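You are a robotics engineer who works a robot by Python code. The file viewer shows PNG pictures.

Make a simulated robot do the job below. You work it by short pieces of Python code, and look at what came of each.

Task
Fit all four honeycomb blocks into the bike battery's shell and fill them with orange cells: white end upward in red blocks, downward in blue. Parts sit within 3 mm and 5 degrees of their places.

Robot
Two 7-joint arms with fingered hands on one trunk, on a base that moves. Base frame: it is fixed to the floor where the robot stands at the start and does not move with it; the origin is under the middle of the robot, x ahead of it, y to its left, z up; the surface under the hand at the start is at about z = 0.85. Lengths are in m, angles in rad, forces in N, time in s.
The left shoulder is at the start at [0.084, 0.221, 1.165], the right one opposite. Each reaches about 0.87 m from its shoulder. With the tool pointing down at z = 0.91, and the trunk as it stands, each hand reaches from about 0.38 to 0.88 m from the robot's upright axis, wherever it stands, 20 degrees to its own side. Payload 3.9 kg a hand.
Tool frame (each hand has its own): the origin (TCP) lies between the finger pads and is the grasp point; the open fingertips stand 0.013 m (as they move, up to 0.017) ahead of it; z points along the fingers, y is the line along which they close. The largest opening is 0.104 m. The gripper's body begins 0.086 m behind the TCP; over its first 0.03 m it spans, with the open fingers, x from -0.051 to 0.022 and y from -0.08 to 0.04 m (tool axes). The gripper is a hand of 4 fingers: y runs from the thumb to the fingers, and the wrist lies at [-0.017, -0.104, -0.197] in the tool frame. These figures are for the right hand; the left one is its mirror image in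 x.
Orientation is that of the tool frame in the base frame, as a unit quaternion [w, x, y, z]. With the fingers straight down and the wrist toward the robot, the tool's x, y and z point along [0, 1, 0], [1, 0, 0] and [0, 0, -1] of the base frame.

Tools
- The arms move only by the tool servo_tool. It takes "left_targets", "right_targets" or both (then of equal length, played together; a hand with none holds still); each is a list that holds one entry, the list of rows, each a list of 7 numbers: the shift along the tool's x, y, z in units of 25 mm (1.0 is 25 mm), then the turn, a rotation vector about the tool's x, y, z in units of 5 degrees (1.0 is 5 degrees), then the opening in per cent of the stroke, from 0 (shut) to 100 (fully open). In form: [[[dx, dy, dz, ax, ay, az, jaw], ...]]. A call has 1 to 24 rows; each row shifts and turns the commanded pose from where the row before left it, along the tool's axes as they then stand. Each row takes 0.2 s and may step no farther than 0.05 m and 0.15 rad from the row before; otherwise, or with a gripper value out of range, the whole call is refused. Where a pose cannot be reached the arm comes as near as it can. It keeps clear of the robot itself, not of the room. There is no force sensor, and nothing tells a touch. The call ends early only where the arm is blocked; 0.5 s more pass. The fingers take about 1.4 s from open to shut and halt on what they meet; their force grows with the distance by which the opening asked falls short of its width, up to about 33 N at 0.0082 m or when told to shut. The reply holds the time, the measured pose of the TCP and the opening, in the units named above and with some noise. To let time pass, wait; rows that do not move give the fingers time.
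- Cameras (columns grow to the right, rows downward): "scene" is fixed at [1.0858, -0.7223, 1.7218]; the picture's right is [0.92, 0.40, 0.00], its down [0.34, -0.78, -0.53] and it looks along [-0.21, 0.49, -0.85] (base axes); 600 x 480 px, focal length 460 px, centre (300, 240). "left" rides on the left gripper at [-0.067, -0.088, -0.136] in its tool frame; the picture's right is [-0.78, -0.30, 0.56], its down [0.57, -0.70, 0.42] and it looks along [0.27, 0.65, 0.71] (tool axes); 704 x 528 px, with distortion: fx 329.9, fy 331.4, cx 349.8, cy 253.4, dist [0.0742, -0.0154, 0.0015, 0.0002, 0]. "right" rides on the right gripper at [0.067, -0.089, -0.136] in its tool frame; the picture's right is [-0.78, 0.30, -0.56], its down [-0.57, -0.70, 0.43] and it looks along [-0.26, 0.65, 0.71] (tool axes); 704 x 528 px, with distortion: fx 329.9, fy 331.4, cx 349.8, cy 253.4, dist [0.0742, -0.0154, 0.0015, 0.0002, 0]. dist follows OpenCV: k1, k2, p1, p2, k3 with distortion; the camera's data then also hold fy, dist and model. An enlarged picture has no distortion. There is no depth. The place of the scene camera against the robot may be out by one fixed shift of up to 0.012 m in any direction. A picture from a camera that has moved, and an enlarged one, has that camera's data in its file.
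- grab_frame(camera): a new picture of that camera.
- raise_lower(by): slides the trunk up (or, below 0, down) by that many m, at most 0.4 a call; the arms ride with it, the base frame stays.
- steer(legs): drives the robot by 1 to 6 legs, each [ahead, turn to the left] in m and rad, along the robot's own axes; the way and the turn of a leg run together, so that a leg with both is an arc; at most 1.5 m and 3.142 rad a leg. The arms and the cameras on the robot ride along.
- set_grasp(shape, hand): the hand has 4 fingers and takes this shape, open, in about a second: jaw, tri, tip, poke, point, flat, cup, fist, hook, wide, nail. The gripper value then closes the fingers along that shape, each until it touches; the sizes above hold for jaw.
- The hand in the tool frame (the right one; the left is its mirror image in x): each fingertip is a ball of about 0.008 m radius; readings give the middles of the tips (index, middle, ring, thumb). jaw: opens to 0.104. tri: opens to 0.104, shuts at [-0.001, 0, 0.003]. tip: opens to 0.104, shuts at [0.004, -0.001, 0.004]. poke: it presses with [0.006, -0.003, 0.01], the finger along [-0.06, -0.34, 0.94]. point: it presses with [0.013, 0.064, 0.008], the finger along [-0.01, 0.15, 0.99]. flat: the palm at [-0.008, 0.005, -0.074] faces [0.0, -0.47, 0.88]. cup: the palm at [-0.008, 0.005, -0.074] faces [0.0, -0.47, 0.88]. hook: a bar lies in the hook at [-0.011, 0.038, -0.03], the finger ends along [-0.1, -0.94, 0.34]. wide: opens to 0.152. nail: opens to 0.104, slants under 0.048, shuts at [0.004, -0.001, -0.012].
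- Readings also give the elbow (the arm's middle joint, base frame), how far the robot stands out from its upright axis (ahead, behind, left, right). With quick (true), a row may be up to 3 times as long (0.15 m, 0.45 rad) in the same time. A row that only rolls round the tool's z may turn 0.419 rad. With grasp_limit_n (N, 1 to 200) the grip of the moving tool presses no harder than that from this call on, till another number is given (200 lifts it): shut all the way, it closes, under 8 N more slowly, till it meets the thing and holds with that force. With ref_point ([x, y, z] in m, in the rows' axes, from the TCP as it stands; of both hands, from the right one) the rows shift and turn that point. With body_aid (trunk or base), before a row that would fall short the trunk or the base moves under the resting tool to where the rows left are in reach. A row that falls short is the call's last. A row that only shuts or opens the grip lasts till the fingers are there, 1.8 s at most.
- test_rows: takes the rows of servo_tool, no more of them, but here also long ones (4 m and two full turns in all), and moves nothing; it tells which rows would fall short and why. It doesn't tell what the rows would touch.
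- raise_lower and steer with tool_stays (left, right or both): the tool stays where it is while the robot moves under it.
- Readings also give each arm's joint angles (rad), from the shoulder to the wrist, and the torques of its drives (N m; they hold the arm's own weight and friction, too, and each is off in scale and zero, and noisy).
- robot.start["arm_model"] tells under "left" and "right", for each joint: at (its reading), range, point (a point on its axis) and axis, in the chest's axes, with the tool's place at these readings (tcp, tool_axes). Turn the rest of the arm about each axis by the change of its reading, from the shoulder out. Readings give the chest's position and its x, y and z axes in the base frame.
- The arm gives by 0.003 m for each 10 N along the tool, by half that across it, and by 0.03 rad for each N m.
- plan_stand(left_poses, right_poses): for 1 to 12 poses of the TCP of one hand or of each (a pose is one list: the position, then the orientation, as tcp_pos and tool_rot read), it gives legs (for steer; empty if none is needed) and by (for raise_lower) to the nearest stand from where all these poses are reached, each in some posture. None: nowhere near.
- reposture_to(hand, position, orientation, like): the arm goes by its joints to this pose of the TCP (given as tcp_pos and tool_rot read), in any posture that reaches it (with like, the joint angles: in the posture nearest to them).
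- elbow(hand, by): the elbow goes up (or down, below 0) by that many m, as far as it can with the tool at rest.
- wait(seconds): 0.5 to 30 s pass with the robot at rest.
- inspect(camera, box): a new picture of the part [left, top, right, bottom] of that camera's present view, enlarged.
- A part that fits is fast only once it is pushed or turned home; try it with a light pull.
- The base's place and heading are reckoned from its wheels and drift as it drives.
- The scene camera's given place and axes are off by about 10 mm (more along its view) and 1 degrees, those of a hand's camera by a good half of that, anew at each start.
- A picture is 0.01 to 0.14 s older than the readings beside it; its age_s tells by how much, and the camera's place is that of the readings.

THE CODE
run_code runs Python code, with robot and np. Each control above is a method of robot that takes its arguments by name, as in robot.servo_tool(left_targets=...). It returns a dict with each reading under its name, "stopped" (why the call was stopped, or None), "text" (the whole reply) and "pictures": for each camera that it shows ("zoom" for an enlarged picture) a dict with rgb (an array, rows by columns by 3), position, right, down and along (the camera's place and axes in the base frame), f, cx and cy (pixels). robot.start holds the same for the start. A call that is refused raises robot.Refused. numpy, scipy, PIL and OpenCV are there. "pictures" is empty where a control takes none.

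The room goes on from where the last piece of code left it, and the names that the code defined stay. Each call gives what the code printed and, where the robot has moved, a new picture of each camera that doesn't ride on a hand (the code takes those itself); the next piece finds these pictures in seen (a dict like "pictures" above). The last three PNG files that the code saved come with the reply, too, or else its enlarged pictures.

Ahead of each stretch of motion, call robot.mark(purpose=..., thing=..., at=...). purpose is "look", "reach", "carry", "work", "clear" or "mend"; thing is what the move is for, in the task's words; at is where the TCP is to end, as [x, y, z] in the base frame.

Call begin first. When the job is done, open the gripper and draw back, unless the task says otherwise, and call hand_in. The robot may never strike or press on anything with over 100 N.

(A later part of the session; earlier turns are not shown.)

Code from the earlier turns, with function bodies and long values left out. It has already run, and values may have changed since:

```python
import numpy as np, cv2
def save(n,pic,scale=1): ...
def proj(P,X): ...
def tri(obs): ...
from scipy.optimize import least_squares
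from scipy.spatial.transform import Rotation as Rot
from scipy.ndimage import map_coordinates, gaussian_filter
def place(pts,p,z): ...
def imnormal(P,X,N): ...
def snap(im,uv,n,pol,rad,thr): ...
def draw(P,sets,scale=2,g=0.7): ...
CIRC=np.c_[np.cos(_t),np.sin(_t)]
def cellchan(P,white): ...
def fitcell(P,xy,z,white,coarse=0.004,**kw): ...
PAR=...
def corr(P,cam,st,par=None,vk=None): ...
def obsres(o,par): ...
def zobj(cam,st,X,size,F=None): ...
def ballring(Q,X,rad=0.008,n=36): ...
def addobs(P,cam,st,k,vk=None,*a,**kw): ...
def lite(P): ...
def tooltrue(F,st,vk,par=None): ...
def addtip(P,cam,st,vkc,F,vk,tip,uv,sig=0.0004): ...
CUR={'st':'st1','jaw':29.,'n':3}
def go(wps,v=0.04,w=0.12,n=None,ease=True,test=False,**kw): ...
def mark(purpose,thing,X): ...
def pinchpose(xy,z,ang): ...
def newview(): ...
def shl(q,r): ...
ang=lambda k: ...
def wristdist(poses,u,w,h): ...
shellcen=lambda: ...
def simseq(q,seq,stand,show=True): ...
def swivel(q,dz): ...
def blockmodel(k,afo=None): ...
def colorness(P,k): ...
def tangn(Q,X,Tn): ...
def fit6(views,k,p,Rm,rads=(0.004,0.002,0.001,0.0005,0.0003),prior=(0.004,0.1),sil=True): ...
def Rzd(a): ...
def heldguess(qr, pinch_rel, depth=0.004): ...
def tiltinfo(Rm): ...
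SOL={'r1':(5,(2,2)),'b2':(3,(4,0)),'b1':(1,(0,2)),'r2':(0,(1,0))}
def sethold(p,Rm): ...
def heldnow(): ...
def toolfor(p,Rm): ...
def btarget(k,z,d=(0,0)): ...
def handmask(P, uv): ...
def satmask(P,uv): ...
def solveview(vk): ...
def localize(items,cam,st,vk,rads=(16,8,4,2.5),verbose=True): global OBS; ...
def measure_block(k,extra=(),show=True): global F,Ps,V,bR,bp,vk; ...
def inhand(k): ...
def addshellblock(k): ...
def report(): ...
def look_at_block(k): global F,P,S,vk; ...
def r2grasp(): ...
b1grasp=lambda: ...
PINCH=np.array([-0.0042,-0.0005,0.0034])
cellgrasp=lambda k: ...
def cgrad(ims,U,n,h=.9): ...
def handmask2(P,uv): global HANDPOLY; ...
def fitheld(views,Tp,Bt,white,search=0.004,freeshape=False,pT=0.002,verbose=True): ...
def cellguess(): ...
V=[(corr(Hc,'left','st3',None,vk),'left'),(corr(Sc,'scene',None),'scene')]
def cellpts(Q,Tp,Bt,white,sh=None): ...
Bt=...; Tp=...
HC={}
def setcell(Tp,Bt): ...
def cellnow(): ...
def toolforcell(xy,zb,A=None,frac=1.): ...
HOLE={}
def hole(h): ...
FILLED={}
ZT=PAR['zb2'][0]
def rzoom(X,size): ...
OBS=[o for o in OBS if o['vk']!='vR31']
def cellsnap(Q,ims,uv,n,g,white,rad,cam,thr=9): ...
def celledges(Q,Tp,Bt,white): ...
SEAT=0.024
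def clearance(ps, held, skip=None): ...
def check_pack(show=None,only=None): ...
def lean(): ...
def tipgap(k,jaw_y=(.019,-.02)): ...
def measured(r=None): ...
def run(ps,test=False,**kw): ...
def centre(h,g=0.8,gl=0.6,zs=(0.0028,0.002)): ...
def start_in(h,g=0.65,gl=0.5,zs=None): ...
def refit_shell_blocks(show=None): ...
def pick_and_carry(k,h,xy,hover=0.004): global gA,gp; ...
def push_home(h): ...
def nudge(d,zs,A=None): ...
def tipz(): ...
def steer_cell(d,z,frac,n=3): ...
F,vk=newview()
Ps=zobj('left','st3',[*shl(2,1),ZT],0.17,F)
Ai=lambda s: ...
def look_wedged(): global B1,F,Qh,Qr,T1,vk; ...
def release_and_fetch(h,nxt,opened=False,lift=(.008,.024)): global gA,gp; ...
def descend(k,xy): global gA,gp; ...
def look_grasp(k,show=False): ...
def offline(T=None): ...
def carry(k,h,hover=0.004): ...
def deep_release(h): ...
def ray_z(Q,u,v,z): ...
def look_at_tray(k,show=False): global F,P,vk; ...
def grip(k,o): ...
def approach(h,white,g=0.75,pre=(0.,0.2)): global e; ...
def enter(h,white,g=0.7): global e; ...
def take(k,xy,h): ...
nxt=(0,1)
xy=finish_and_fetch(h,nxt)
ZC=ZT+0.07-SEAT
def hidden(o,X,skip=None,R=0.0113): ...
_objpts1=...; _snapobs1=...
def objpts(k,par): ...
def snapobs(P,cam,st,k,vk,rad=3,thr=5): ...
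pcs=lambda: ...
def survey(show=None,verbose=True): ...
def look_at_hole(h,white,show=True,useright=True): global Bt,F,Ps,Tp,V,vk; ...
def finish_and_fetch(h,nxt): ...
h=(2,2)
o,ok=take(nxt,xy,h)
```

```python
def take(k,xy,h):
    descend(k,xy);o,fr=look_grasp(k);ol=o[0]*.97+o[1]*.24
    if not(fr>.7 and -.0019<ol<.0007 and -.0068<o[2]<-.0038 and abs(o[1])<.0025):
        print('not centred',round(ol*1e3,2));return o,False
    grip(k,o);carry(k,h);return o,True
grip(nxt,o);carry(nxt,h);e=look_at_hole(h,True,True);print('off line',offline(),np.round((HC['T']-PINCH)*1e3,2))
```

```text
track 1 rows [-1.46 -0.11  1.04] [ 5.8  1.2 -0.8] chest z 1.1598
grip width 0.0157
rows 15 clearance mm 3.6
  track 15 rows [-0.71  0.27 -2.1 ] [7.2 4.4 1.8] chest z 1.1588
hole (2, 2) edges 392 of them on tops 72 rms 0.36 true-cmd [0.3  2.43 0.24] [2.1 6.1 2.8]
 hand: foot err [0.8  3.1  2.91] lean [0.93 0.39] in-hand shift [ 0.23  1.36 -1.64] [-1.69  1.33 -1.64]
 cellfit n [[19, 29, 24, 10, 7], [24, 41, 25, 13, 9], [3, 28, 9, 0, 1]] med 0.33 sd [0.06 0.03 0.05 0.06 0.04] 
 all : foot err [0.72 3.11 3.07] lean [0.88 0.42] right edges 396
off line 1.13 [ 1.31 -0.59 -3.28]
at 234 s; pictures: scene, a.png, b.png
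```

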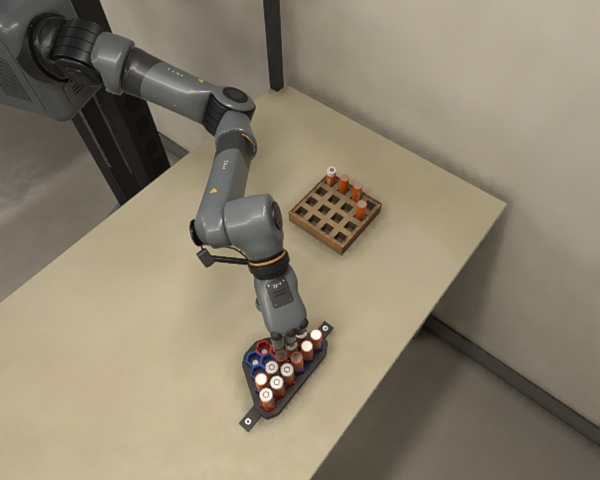

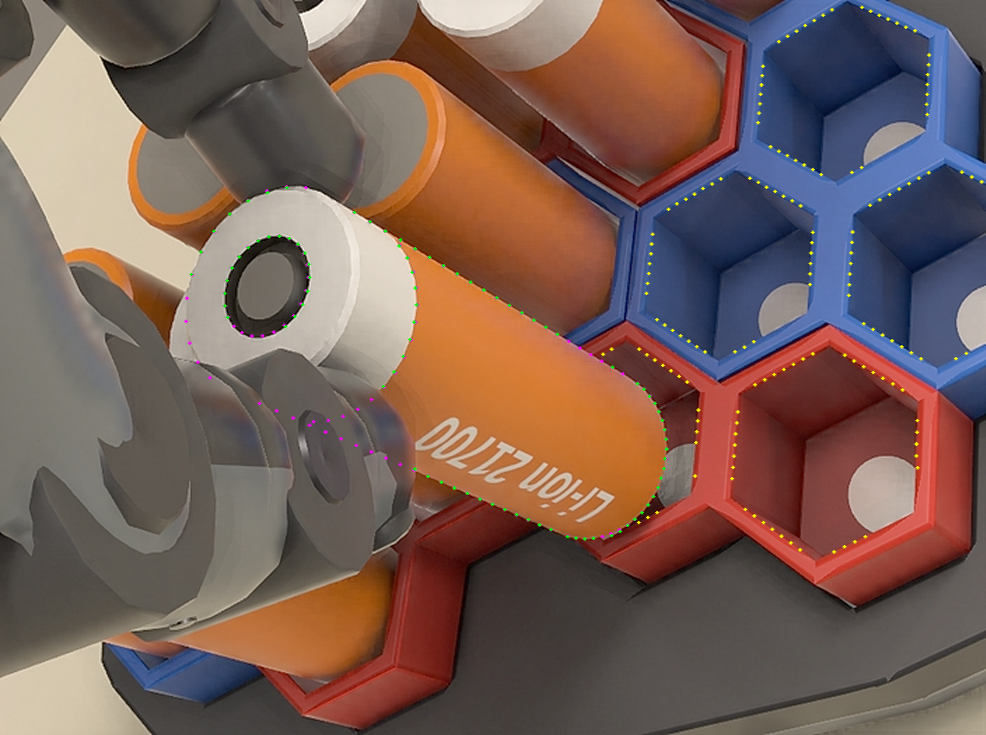

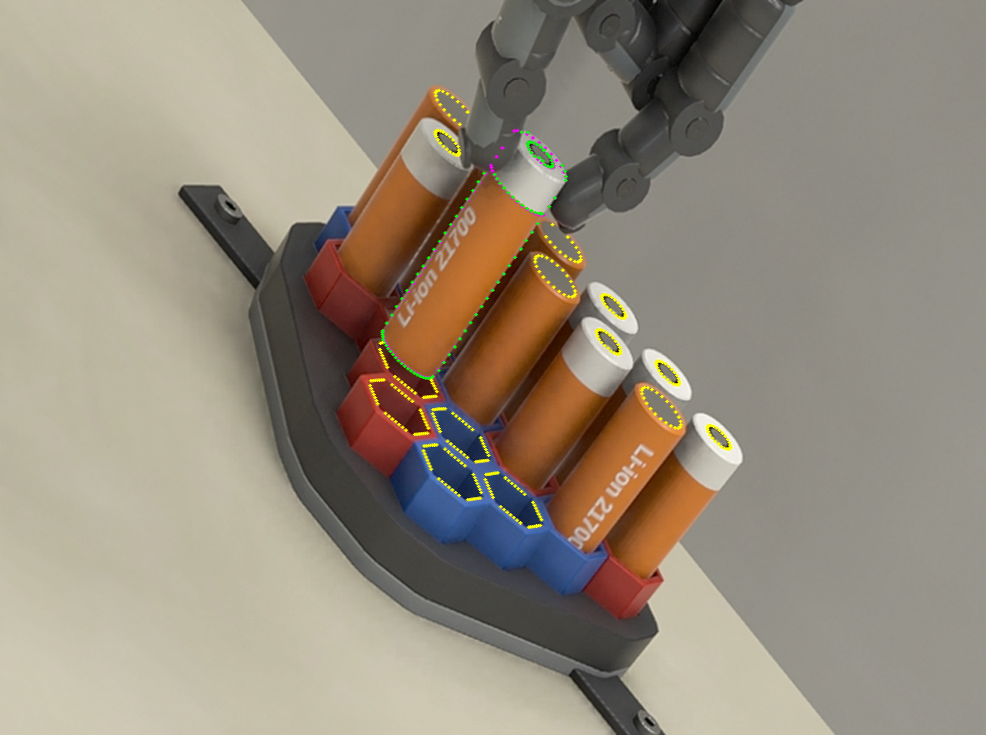

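```python
approach(h,True,g=0.78,pre=(0.,0.1));inside=False
if np.linalg.norm(e[:2])<.0013: inside=enter(h,True,.65)
print('inside',inside)
```

```text
track 2 rows [-0.41  0.42 -1.46] [7.2 4.4 1.8] chest z 1.1588
hole (2, 2) edges 382 of them on tops 64 rms 0.37 true-cmd [-0.26 -0.17  1.36] [-1.  -2.1  0.3]
 hand: foot err [0.41 1.4  3.39] lean [0.65 0.05] in-hand shift [0.22 0.33 1.04] [0.36 0.86 1.04]
 all : foot err [0.69 1.37 2.72] lean [ 0.97 -0.01] right edges 395
off line 2.0
inside False
at 235 s; pictures: scene, a.png, b.png
```

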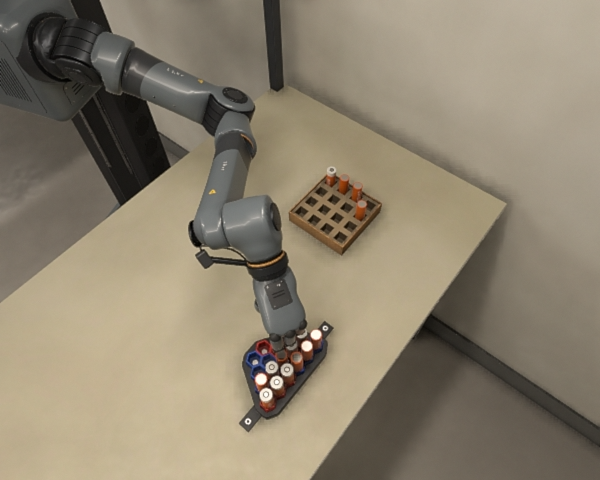

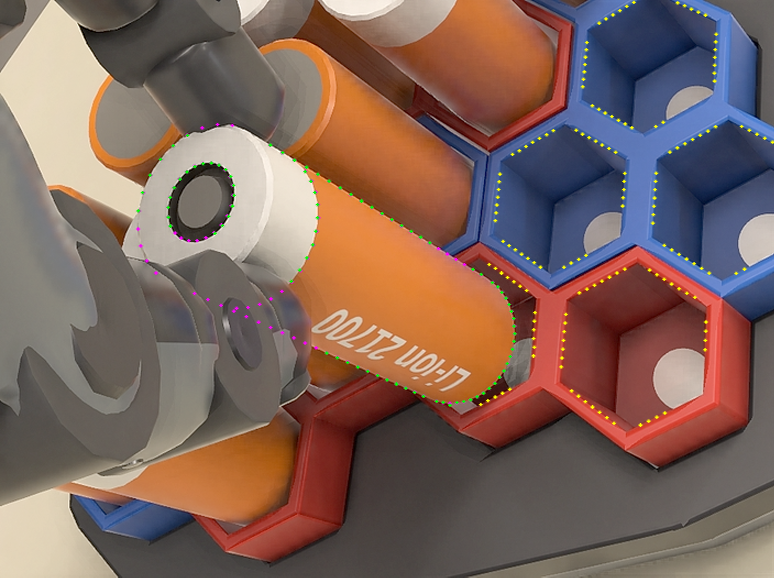

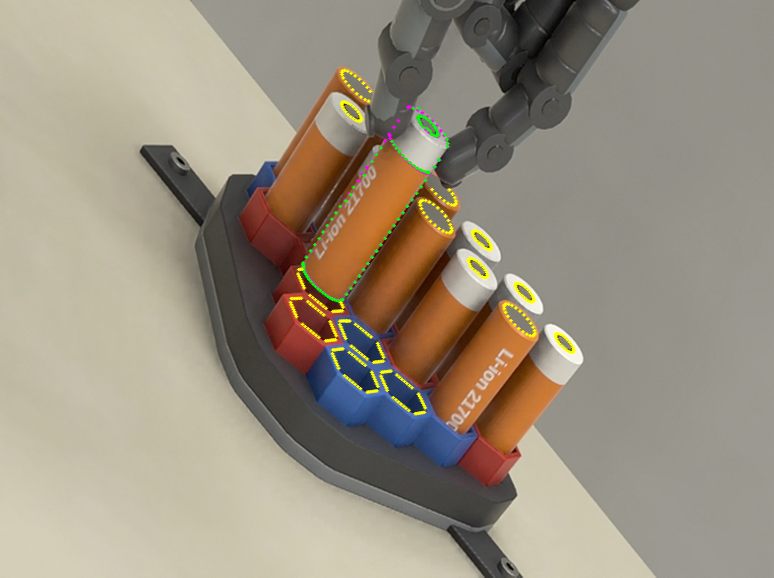

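```python
nudge((-0.65,-1.2),(1.6,0.2,-1.6));e=look_at_hole(h,True,False);print('off line',offline())
```

```text
track 3 rows [-0.61 -0.02 -0.84] [5.4 3.6 1.8] chest z 1.1588
hole (2, 2) edges 354 of them on tops 62 rms 0.36 true-cmd [-0.54 -0.03  0.38] [-1.1 -0.4 -0.2]
 hand: foot err [-1.06  0.43 -0.94] lean [ 0.78 -0.2 ] in-hand shift [-0.78  0.06  0.28] [-0.58  0.36  0.28]
 all : foot err [-1.07  0.43 -1.15] lean [ 0.98 -0.24] right edges 370
off line 1.56
at 236 s; pictures: scene, a.png, b.png
```

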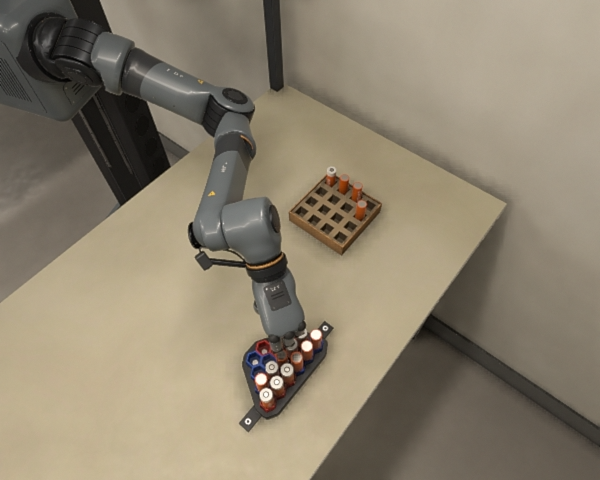

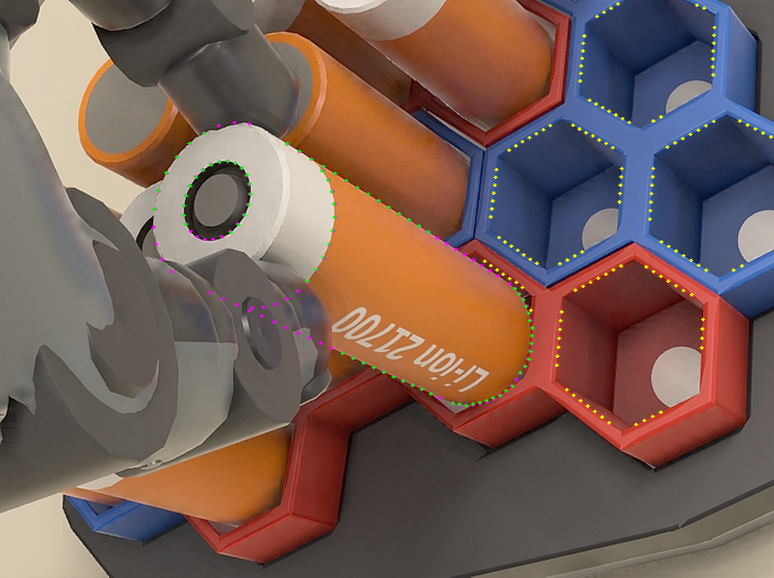

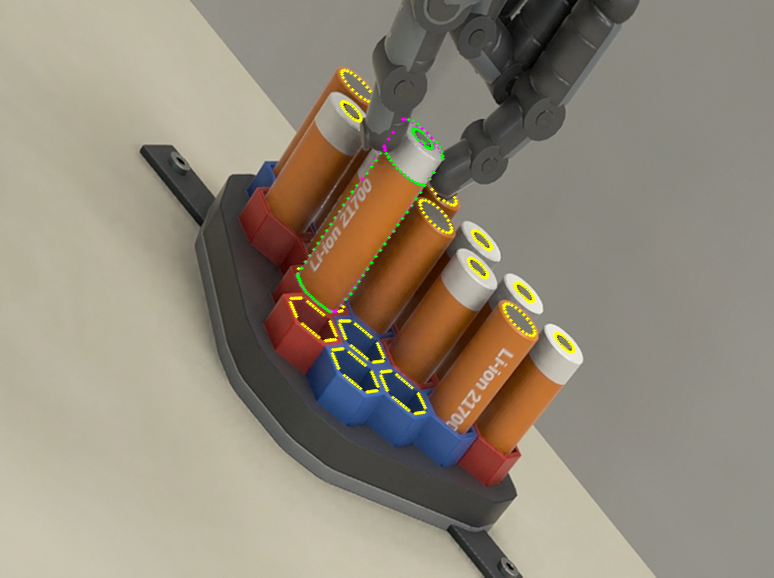

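```python
nudge((0.8,-0.3),(-1.3,-2.4,-3.7));e=look_at_hole(h,True,False);print('off line',offline())
```

```text
track 3 rows [-1.03 -0.31 -1.6 ] [7.2 4.4 1.8] chest z 1.1588
hole (2, 2) edges 356 of them on tops 63 rms 0.38 true-cmd [ 0.42 -1.4  -0.47] [0.9 0.8 0. ]
 hand: foot err [ 0.54 -0.17 -3.74] lean [ 0.84 -0.82] in-hand shift [0.21 0.39 0.43] [0.44 1.03 0.43]
 all : foot err [ 0.64 -0.16 -4.17] lean [ 1.1  -0.89] right edges 354
off line 2.26
at 237 s; pictures: scene, a.png, b.png
```

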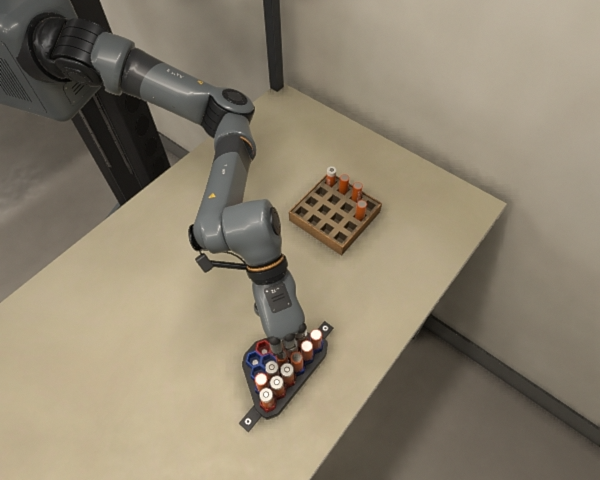

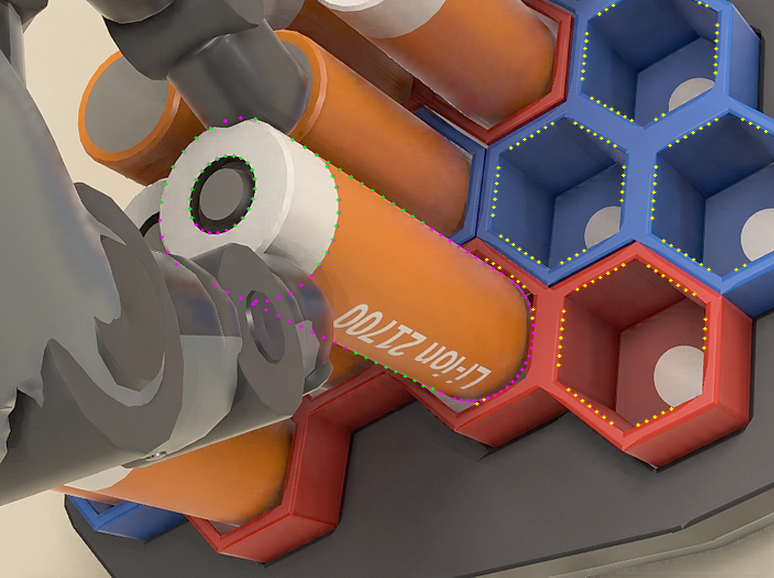

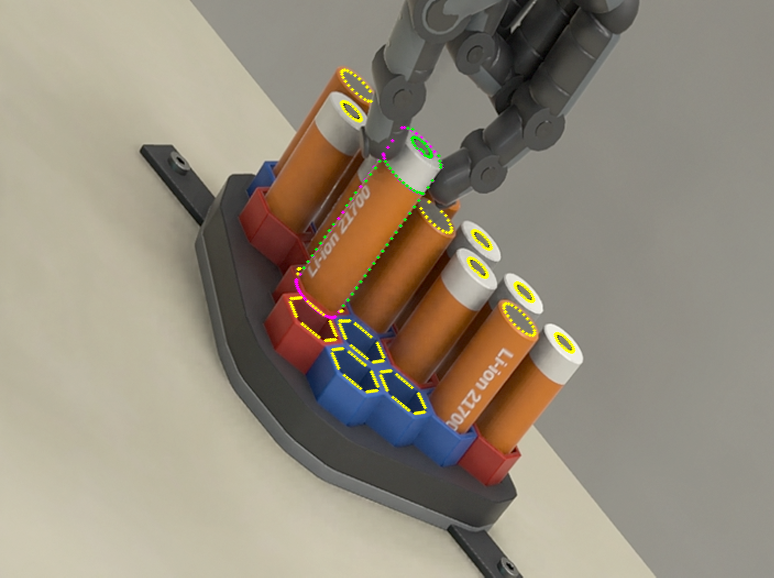

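```python
nxt=(3,1);xy=finish_and_fetch(h,nxt)
```

```text
track 2 rows [-1.02  0.94 -0.34] [5.4 3.6 1.8] chest z 1.1588
  track 1 rows [-0.82  1.03 -0.44] [5.4 3.6 1.8] chest z 1.1588
released at depth 11.2; seated top seen by right cam: off [-0.1  0. ] 0.96
seated True
  track 12 rows [-1.45  2.29 -0.71] [ 0.1  4.3 -4.5] chest z 1.1602
 cell (2, 2) white up top - seat [ 0.5  0.2 -0.1] fits 1.0 1.0
 r1 [ 0.2  -0.03 -0.15] n=[36, 42]; b2 [0. 0. 0.] n=[]; b1 [-0.01  0.01  0.4 ] n=[89, 126]; r2 [0. 0. 0.] n=[];
tray: true-cmd [ 0.29  1.23 -3.23] [-6.5  0.7 -4.6] cell off [-0.01  0.03] 1.0 objs 11 pts 218 rms 0.16
at 243 s; pictures: scene, b.png, c.png, a.png
```

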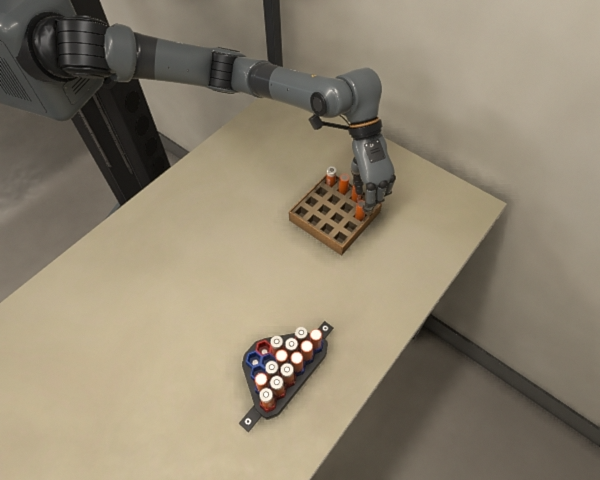

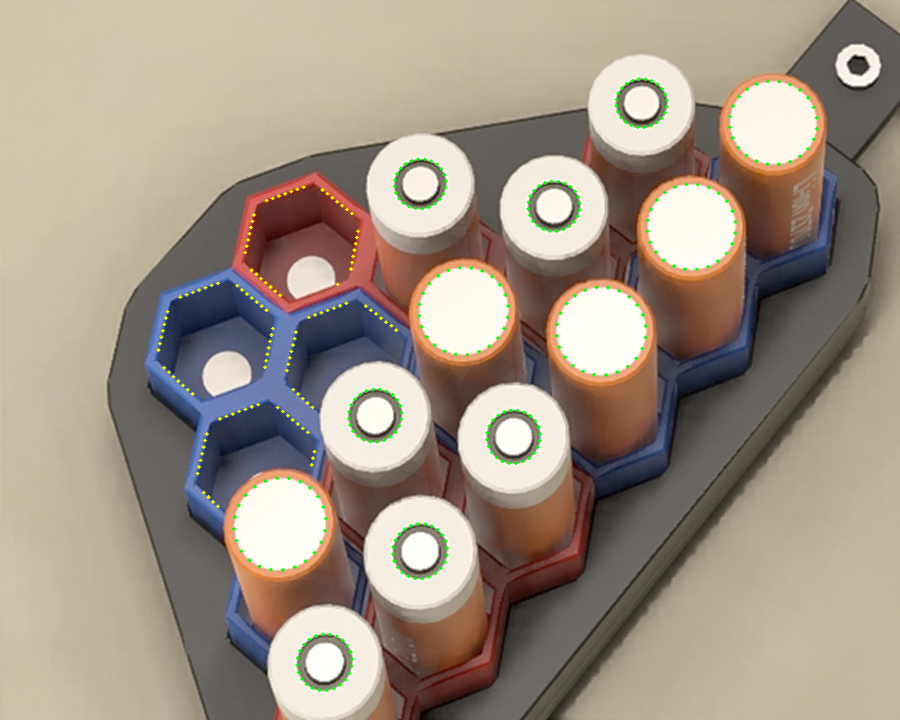

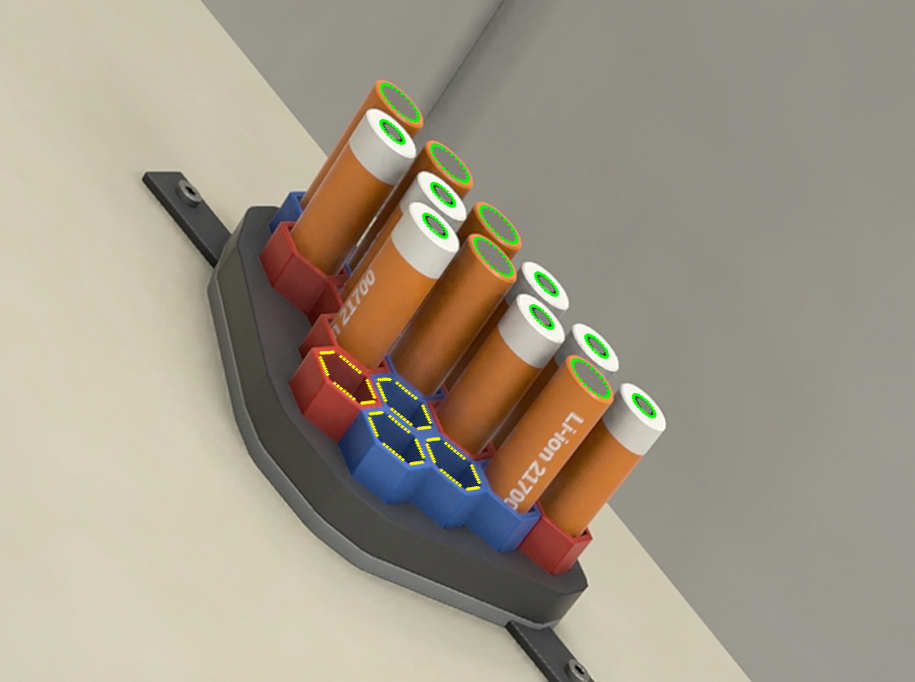

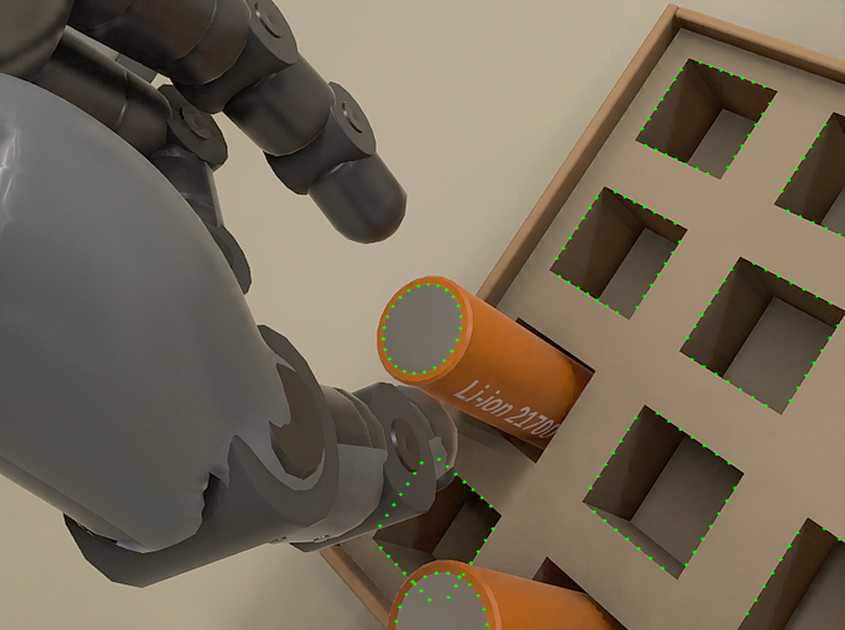

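```python
XO=0.0008;BIAS=dict(B=np.array([-.0022,.0015,.0003]),T=np.array([-.0007,.0005,.0003]))
h=(1,2);o,ok=take(nxt,xy,h)
if ok: e=look_at_hole(h,False,True);print('off line',offline(),np.round((HC['T']-PINCH)*1e3,2))
```

```text
track 3 rows [-0.81  0.61  0.26] [ 5.2  3.4 -2.8] chest z 1.1602
tray: true-cmd [ 0.93 -1.18  1.14] [ 3.6 -2.5  1.8] cell off [0.02 0.06] 1.0 objs 10 pts 187 rms 0.13
  cell top - pinch (tool axes) mm [-0.5  -1.48 -3.78] fit 1.0 tips [-0.0089, 0.022, 0.0033] [-0.0002, -0.0242, 0.0033]
not centred -0.84
at 243 s; pictures: scene, 981_zoom.png, 982_zoom.png, 983_zoom.png
```

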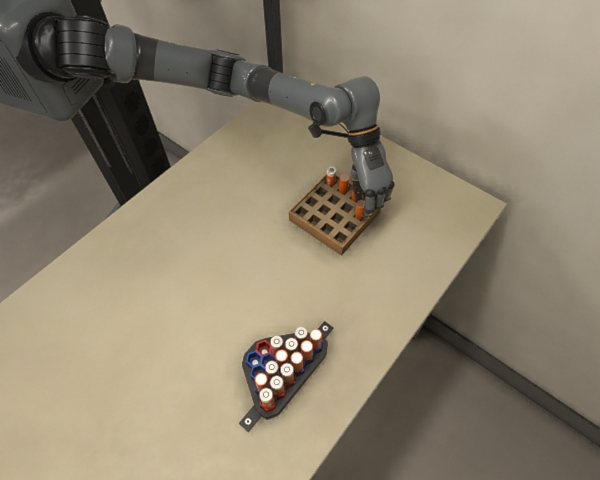

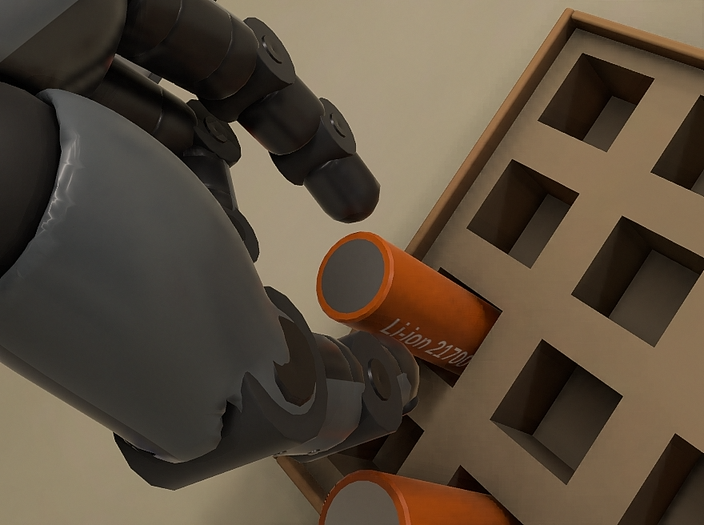

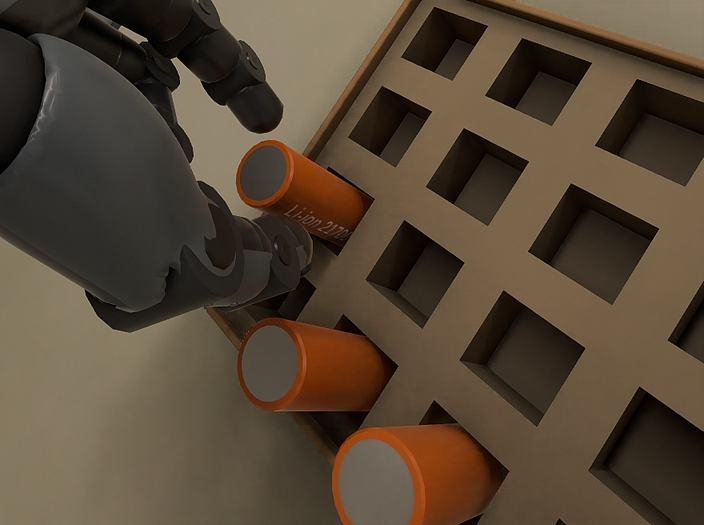

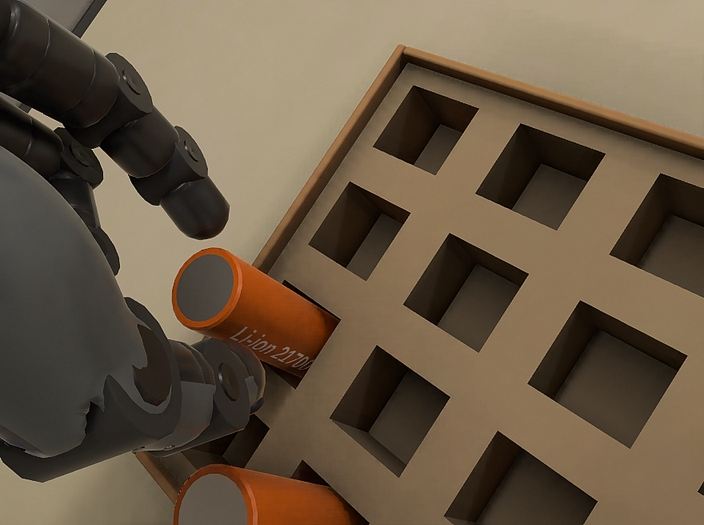

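```python
run([(CUR['p']+[0,0,-.0014],CUR['A'],25)]);o=o+[0,0,-.0013]
grip(nxt,o);carry(nxt,h);e=look_at_hole(h,False,True);print('off line',offline(),np.round((HC['T']-PINCH)*1e3,2))
```

```text
track 1 rows [-1.05 -1.28 -0.64] [ 4.2  0.8 -2.8] chest z 1.1602
  track 1 rows [-1.05 -1.38 -0.84] [ 4.2  0.8 -2.8] chest z 1.1602
grip width 0.0175
rows 15 clearance mm 3.4
  track 15 rows [ 0.87 -0.89  0.63] [ 2.2  4.3 -0.3] chest z 1.16
hole (1, 2) edges 291 of them on tops 46 rms 0.43 true-cmd [ 0.74 -0.72  2.79] [3.1 4.1 3.8]
 hand: foot err [ 0.4  -0.24  7.72] lean [ 1.26 -0.38] in-hand shift [0.47 0.54 1.23] [-2.28  1.78  1.24]
 cellfit n [[17, 33, 25, 15, 7], [21, 36, 25, 15, 11], [1, 17, 8, 2, 1]] med 0.29 sd [0.08 0.03 0.07 0.06 0.05] 
 all : foot err [ 0.65 -0.28  7.19] lean [ 1.46 -0.41] right edges 381
off line 0.31 [ 0.14  0.72 -6.06]
at 249 s; pictures: scene, a.png, b.png
```

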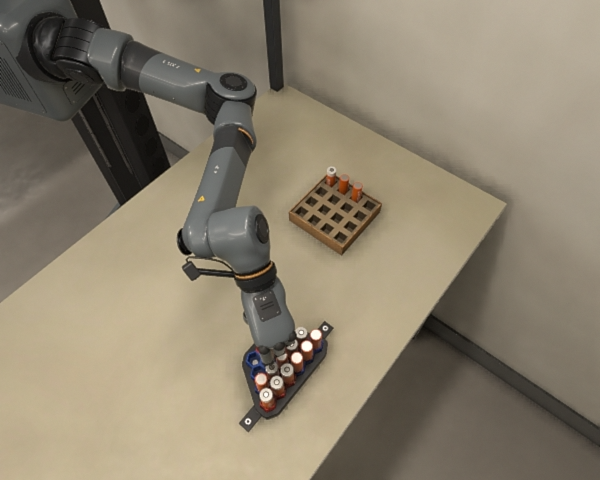

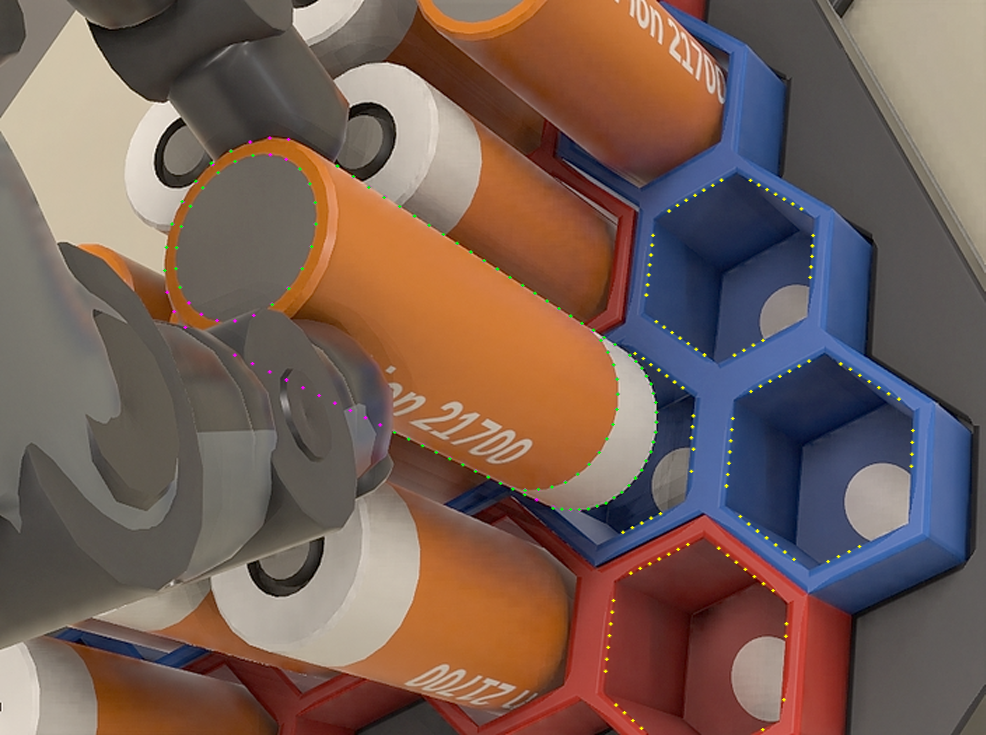

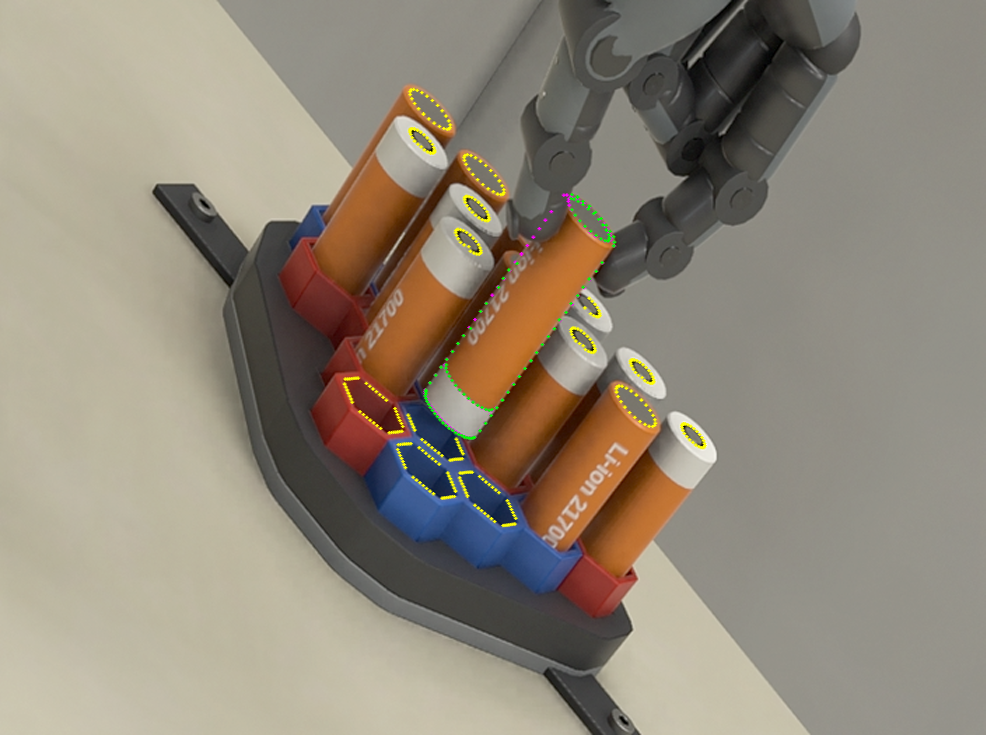

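```python
A=toolforcell(hole(h),ZT,frac=.4)[1]
nudge((-0.4,0.3),(4.5,2.4,1.2),A);e=look_at_hole(h,False,False);print('off line',offline());inside=False
if np.linalg.norm(e[:2])<.0013 and e[2]<.002: inside=enter(h,False,.65)
print('inside',inside)
```

```text
track 3 rows [-0.47 -0.48 -1.6 ] [ 2.8  4.7 -0.3] chest z 1.16
hole (1, 2) edges 261 of them on tops 24 rms 0.47 true-cmd [-1.01  0.59 -1.93] [-1.4 -1.4  0.1]
 hand: foot err [-0.9   0.57 -0.17] lean [ 0.57 -0.15] in-hand shift [-0.5   0.08  0.56] [-0.23  0.06  0.56]
 all : foot err [-0.76  0.54 -0.45] lean [ 0.66 -0.18] right edges 339
off line 0.12
  track 3 rows [-0.71 -2.21 -0.96] [ 2.8  4.7 -0.3] chest z 1.16
hole (1, 2) edges 267 of them on tops 24 rms 0.52 true-cmd [ 0.04  0.15 -0.31] [-1.5 -0.2 -1.6]
 hand: foot err [-0.41  0.28 -2.62] lean [ 0.59 -0.07] in-hand shift [-0.27  0.06  0.28] [-0.2   0.04  0.28]
 all : foot err [-0.27  0.25 -2.88] lean [ 0.67 -0.1 ] right edges 336
off line 0.09
inside True
at 250 s; pictures: scene, a.png, b.png
```

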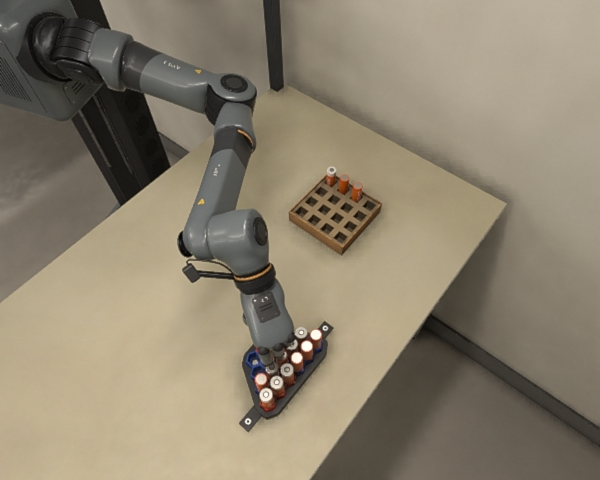

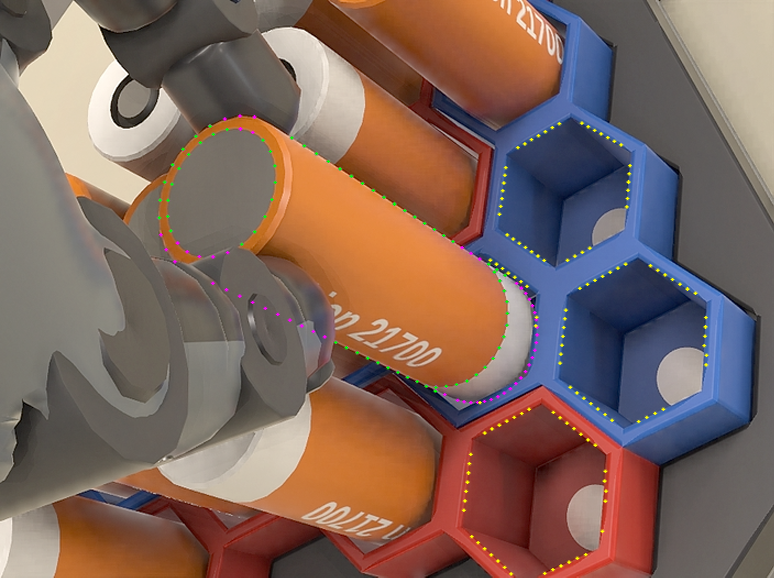

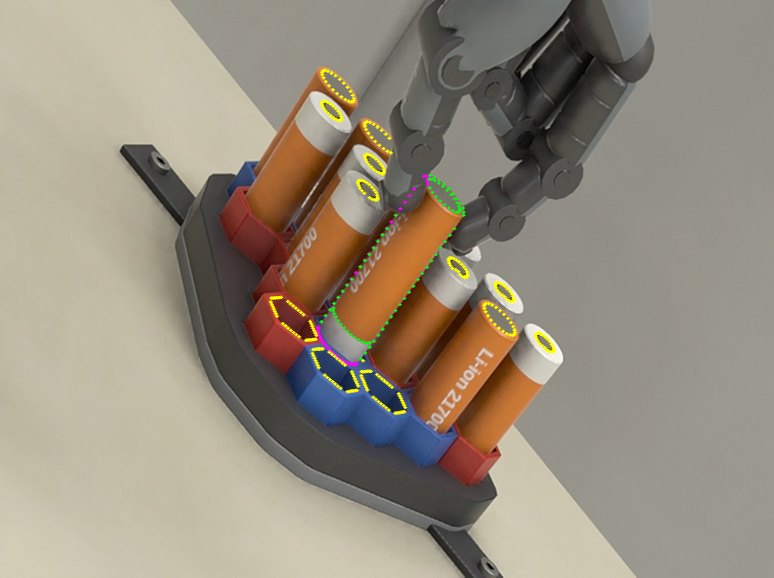

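```python
nxt=(2,0);xy=finish_and_fetch(h,nxt)
```

```text
track 2 rows [-0.5  -1.9  -1.76] [ 2.8  4.7 -0.3] chest z 1.16
  track 1 rows [-0.7  -1.8  -1.36] [ 2.8  4.7 -0.3] chest z 1.16
released at depth 8.0; seated top seen by right cam: off [-0.5 -0.4] 1.0
seated True
  track 13 rows [-1.86 -1.42 -0.11] [ 3.4  1.  -7.6] chest z 1.1605
 cell (1, 2) white down top - seat [-0.3 -0.2  0. ] fits 1.0 1.0
 r1 [-0.05  0.06 -0.09] n=[26, 42]; b2 [0. 0. 0.] n=[]; b1 [-0.03 -0.12  3.96] n=[62, 84]; r2 [0. 0. 0.] n=[];
tray: true-cmd [ 0.51 -0.87 -1.1 ] [-0.3 -2.3 -5.1] cell off [0.01 0.01] 0.92 objs 14 pts 280 rms 0.19
at 256 s; pictures: scene, b.png, c.png, a.png
```

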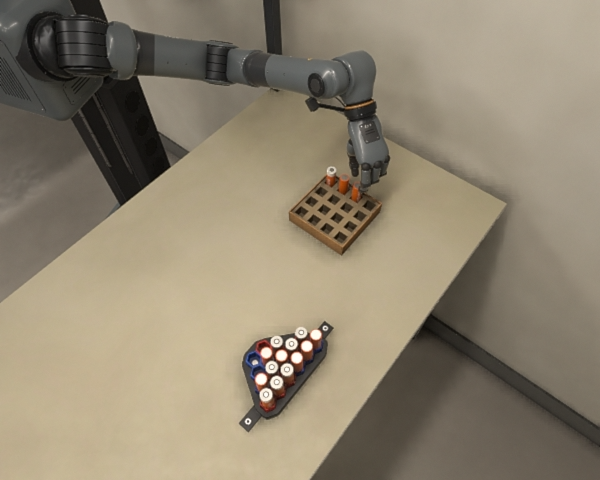

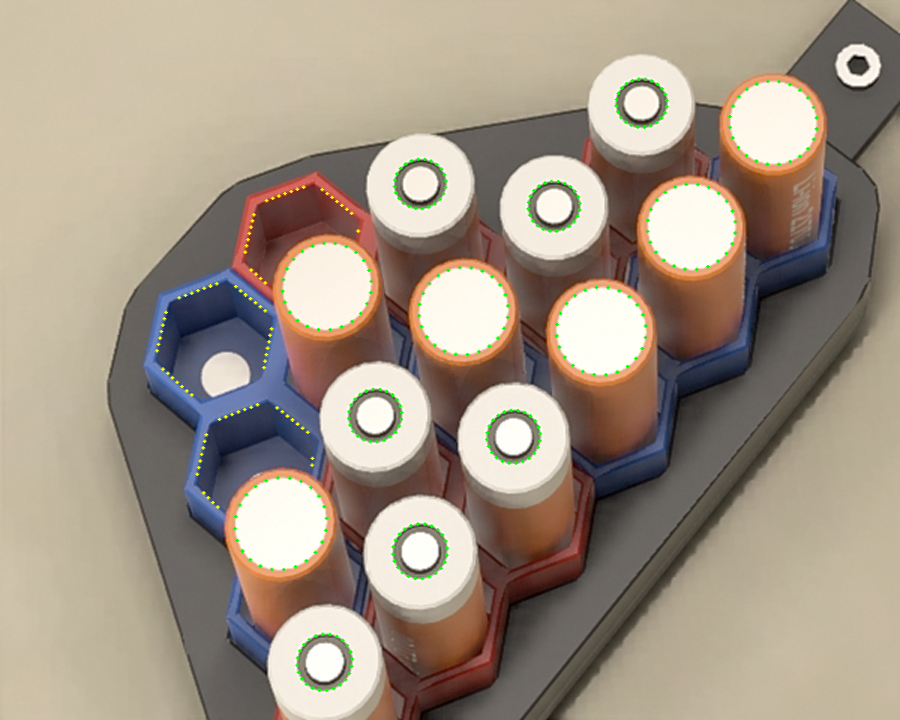

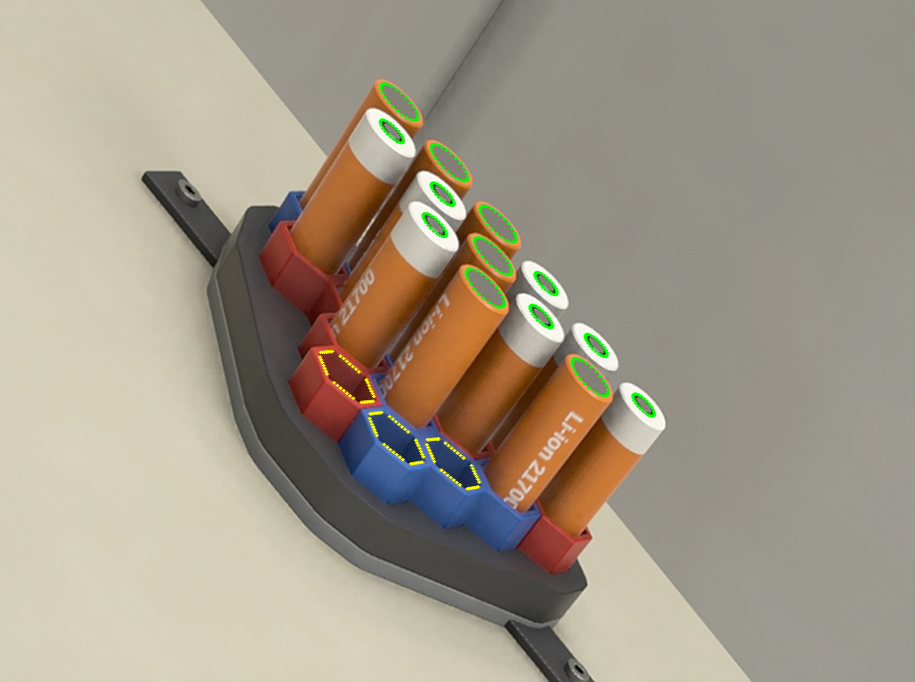

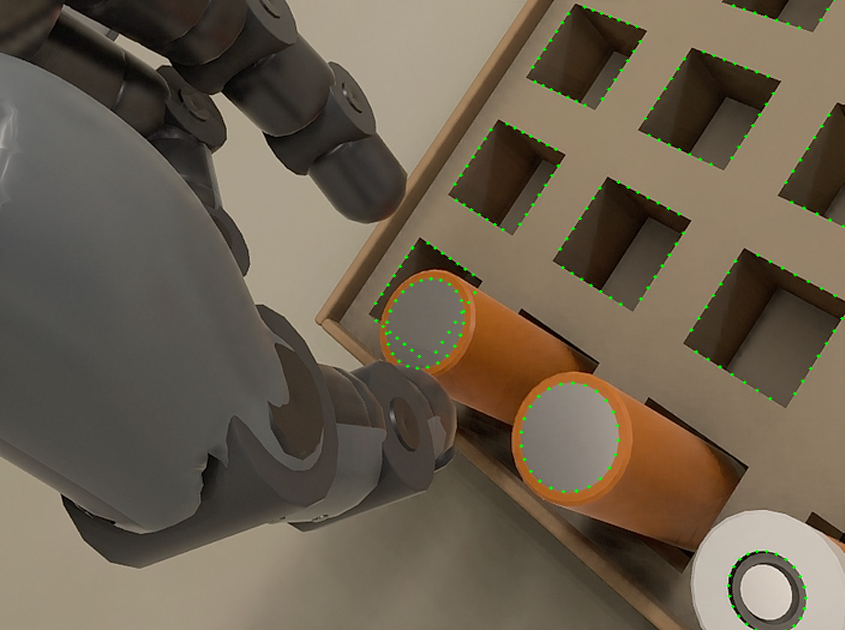

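```python
def take(k,xy,h):
    descend(k,xy);o,fr=look_grasp(k);ol=o[0]*.97+o[1]*.24
    if not(fr>.7 and -.0019<ol<.0007 and -.0068<o[2]<-.003 and abs(o[1])<.0025):
        print('not centred',round(ol*1e3,2));return o,False
    if o[2]>-.0041: dz=o[2]+.005;run([(CUR['p']+[0,0,-dz],CUR['A'],25)]);o=o+[0,0,-dz]
    grip(k,o);carry(k,h);return o,True
BIAS=dict(B=np.array([-.0017,.0020,.0003]),T=np.array([-.0002,.0010,.0003]))
h=(0,2);o,ok=take(nxt,xy,h)
if ok: e=look_at_hole(h,False,True);print('off line',offline(),np.round((HC['T']-PINCH)*1e3,2))
```

```text
track 3 rows [-1.28 -0.28 -0.3 ] [ 3.1 -1.3 -1.2] chest z 1.1605
tray: true-cmd [ 0.54  0.25 -0.1 ] [ 0.6 -1.5  3.8] cell off [0.03 0.01] 1.0 objs 13 pts 260 rms 0.19
  cell top - pinch (tool axes) mm [-1.33 -0.24 -5.01] fit 1.0 tips [-0.0091, 0.022, 0.0037] [-0.0001, -0.0243, 0.0033]
  track 1 rows [-1.19 -0.68 -0.2 ] [ 3.1 -1.3 -1.2] chest z 1.1605
grip width 0.0178
rows 17 clearance mm 3.3
  track 17 rows [-0.46 -1.17 -1.33] [ 7.3 -1.7  0.6] chest z 1.1573
hole (0, 2) edges 212 of them on tops 81 rms 0.43 true-cmd [-0.67  0.53  2.03] [4.9 1.  2.6]
 hand: foot err [-0.81  0.2   5.66] lean [-0.58 -0.08] in-hand shift [-1.07  0.59 -0.04] [-1.79  1.34 -0.05]
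 cellfit n [[18, 34, 24, 15, 7], [22, 41, 25, 15, 10], [0, 8, 11, 4, 0]] med 0.3 sd [0.07 0.03 0.06 0.06 0.04] 
 all : foot err [-0.52  0.14  5.01] lean [-0.34 -0.14] right edges 358
off line -1.38 [-1.33 -0.38 -4.64]
at 262 s; pictures: scene, a.png, b.png
```

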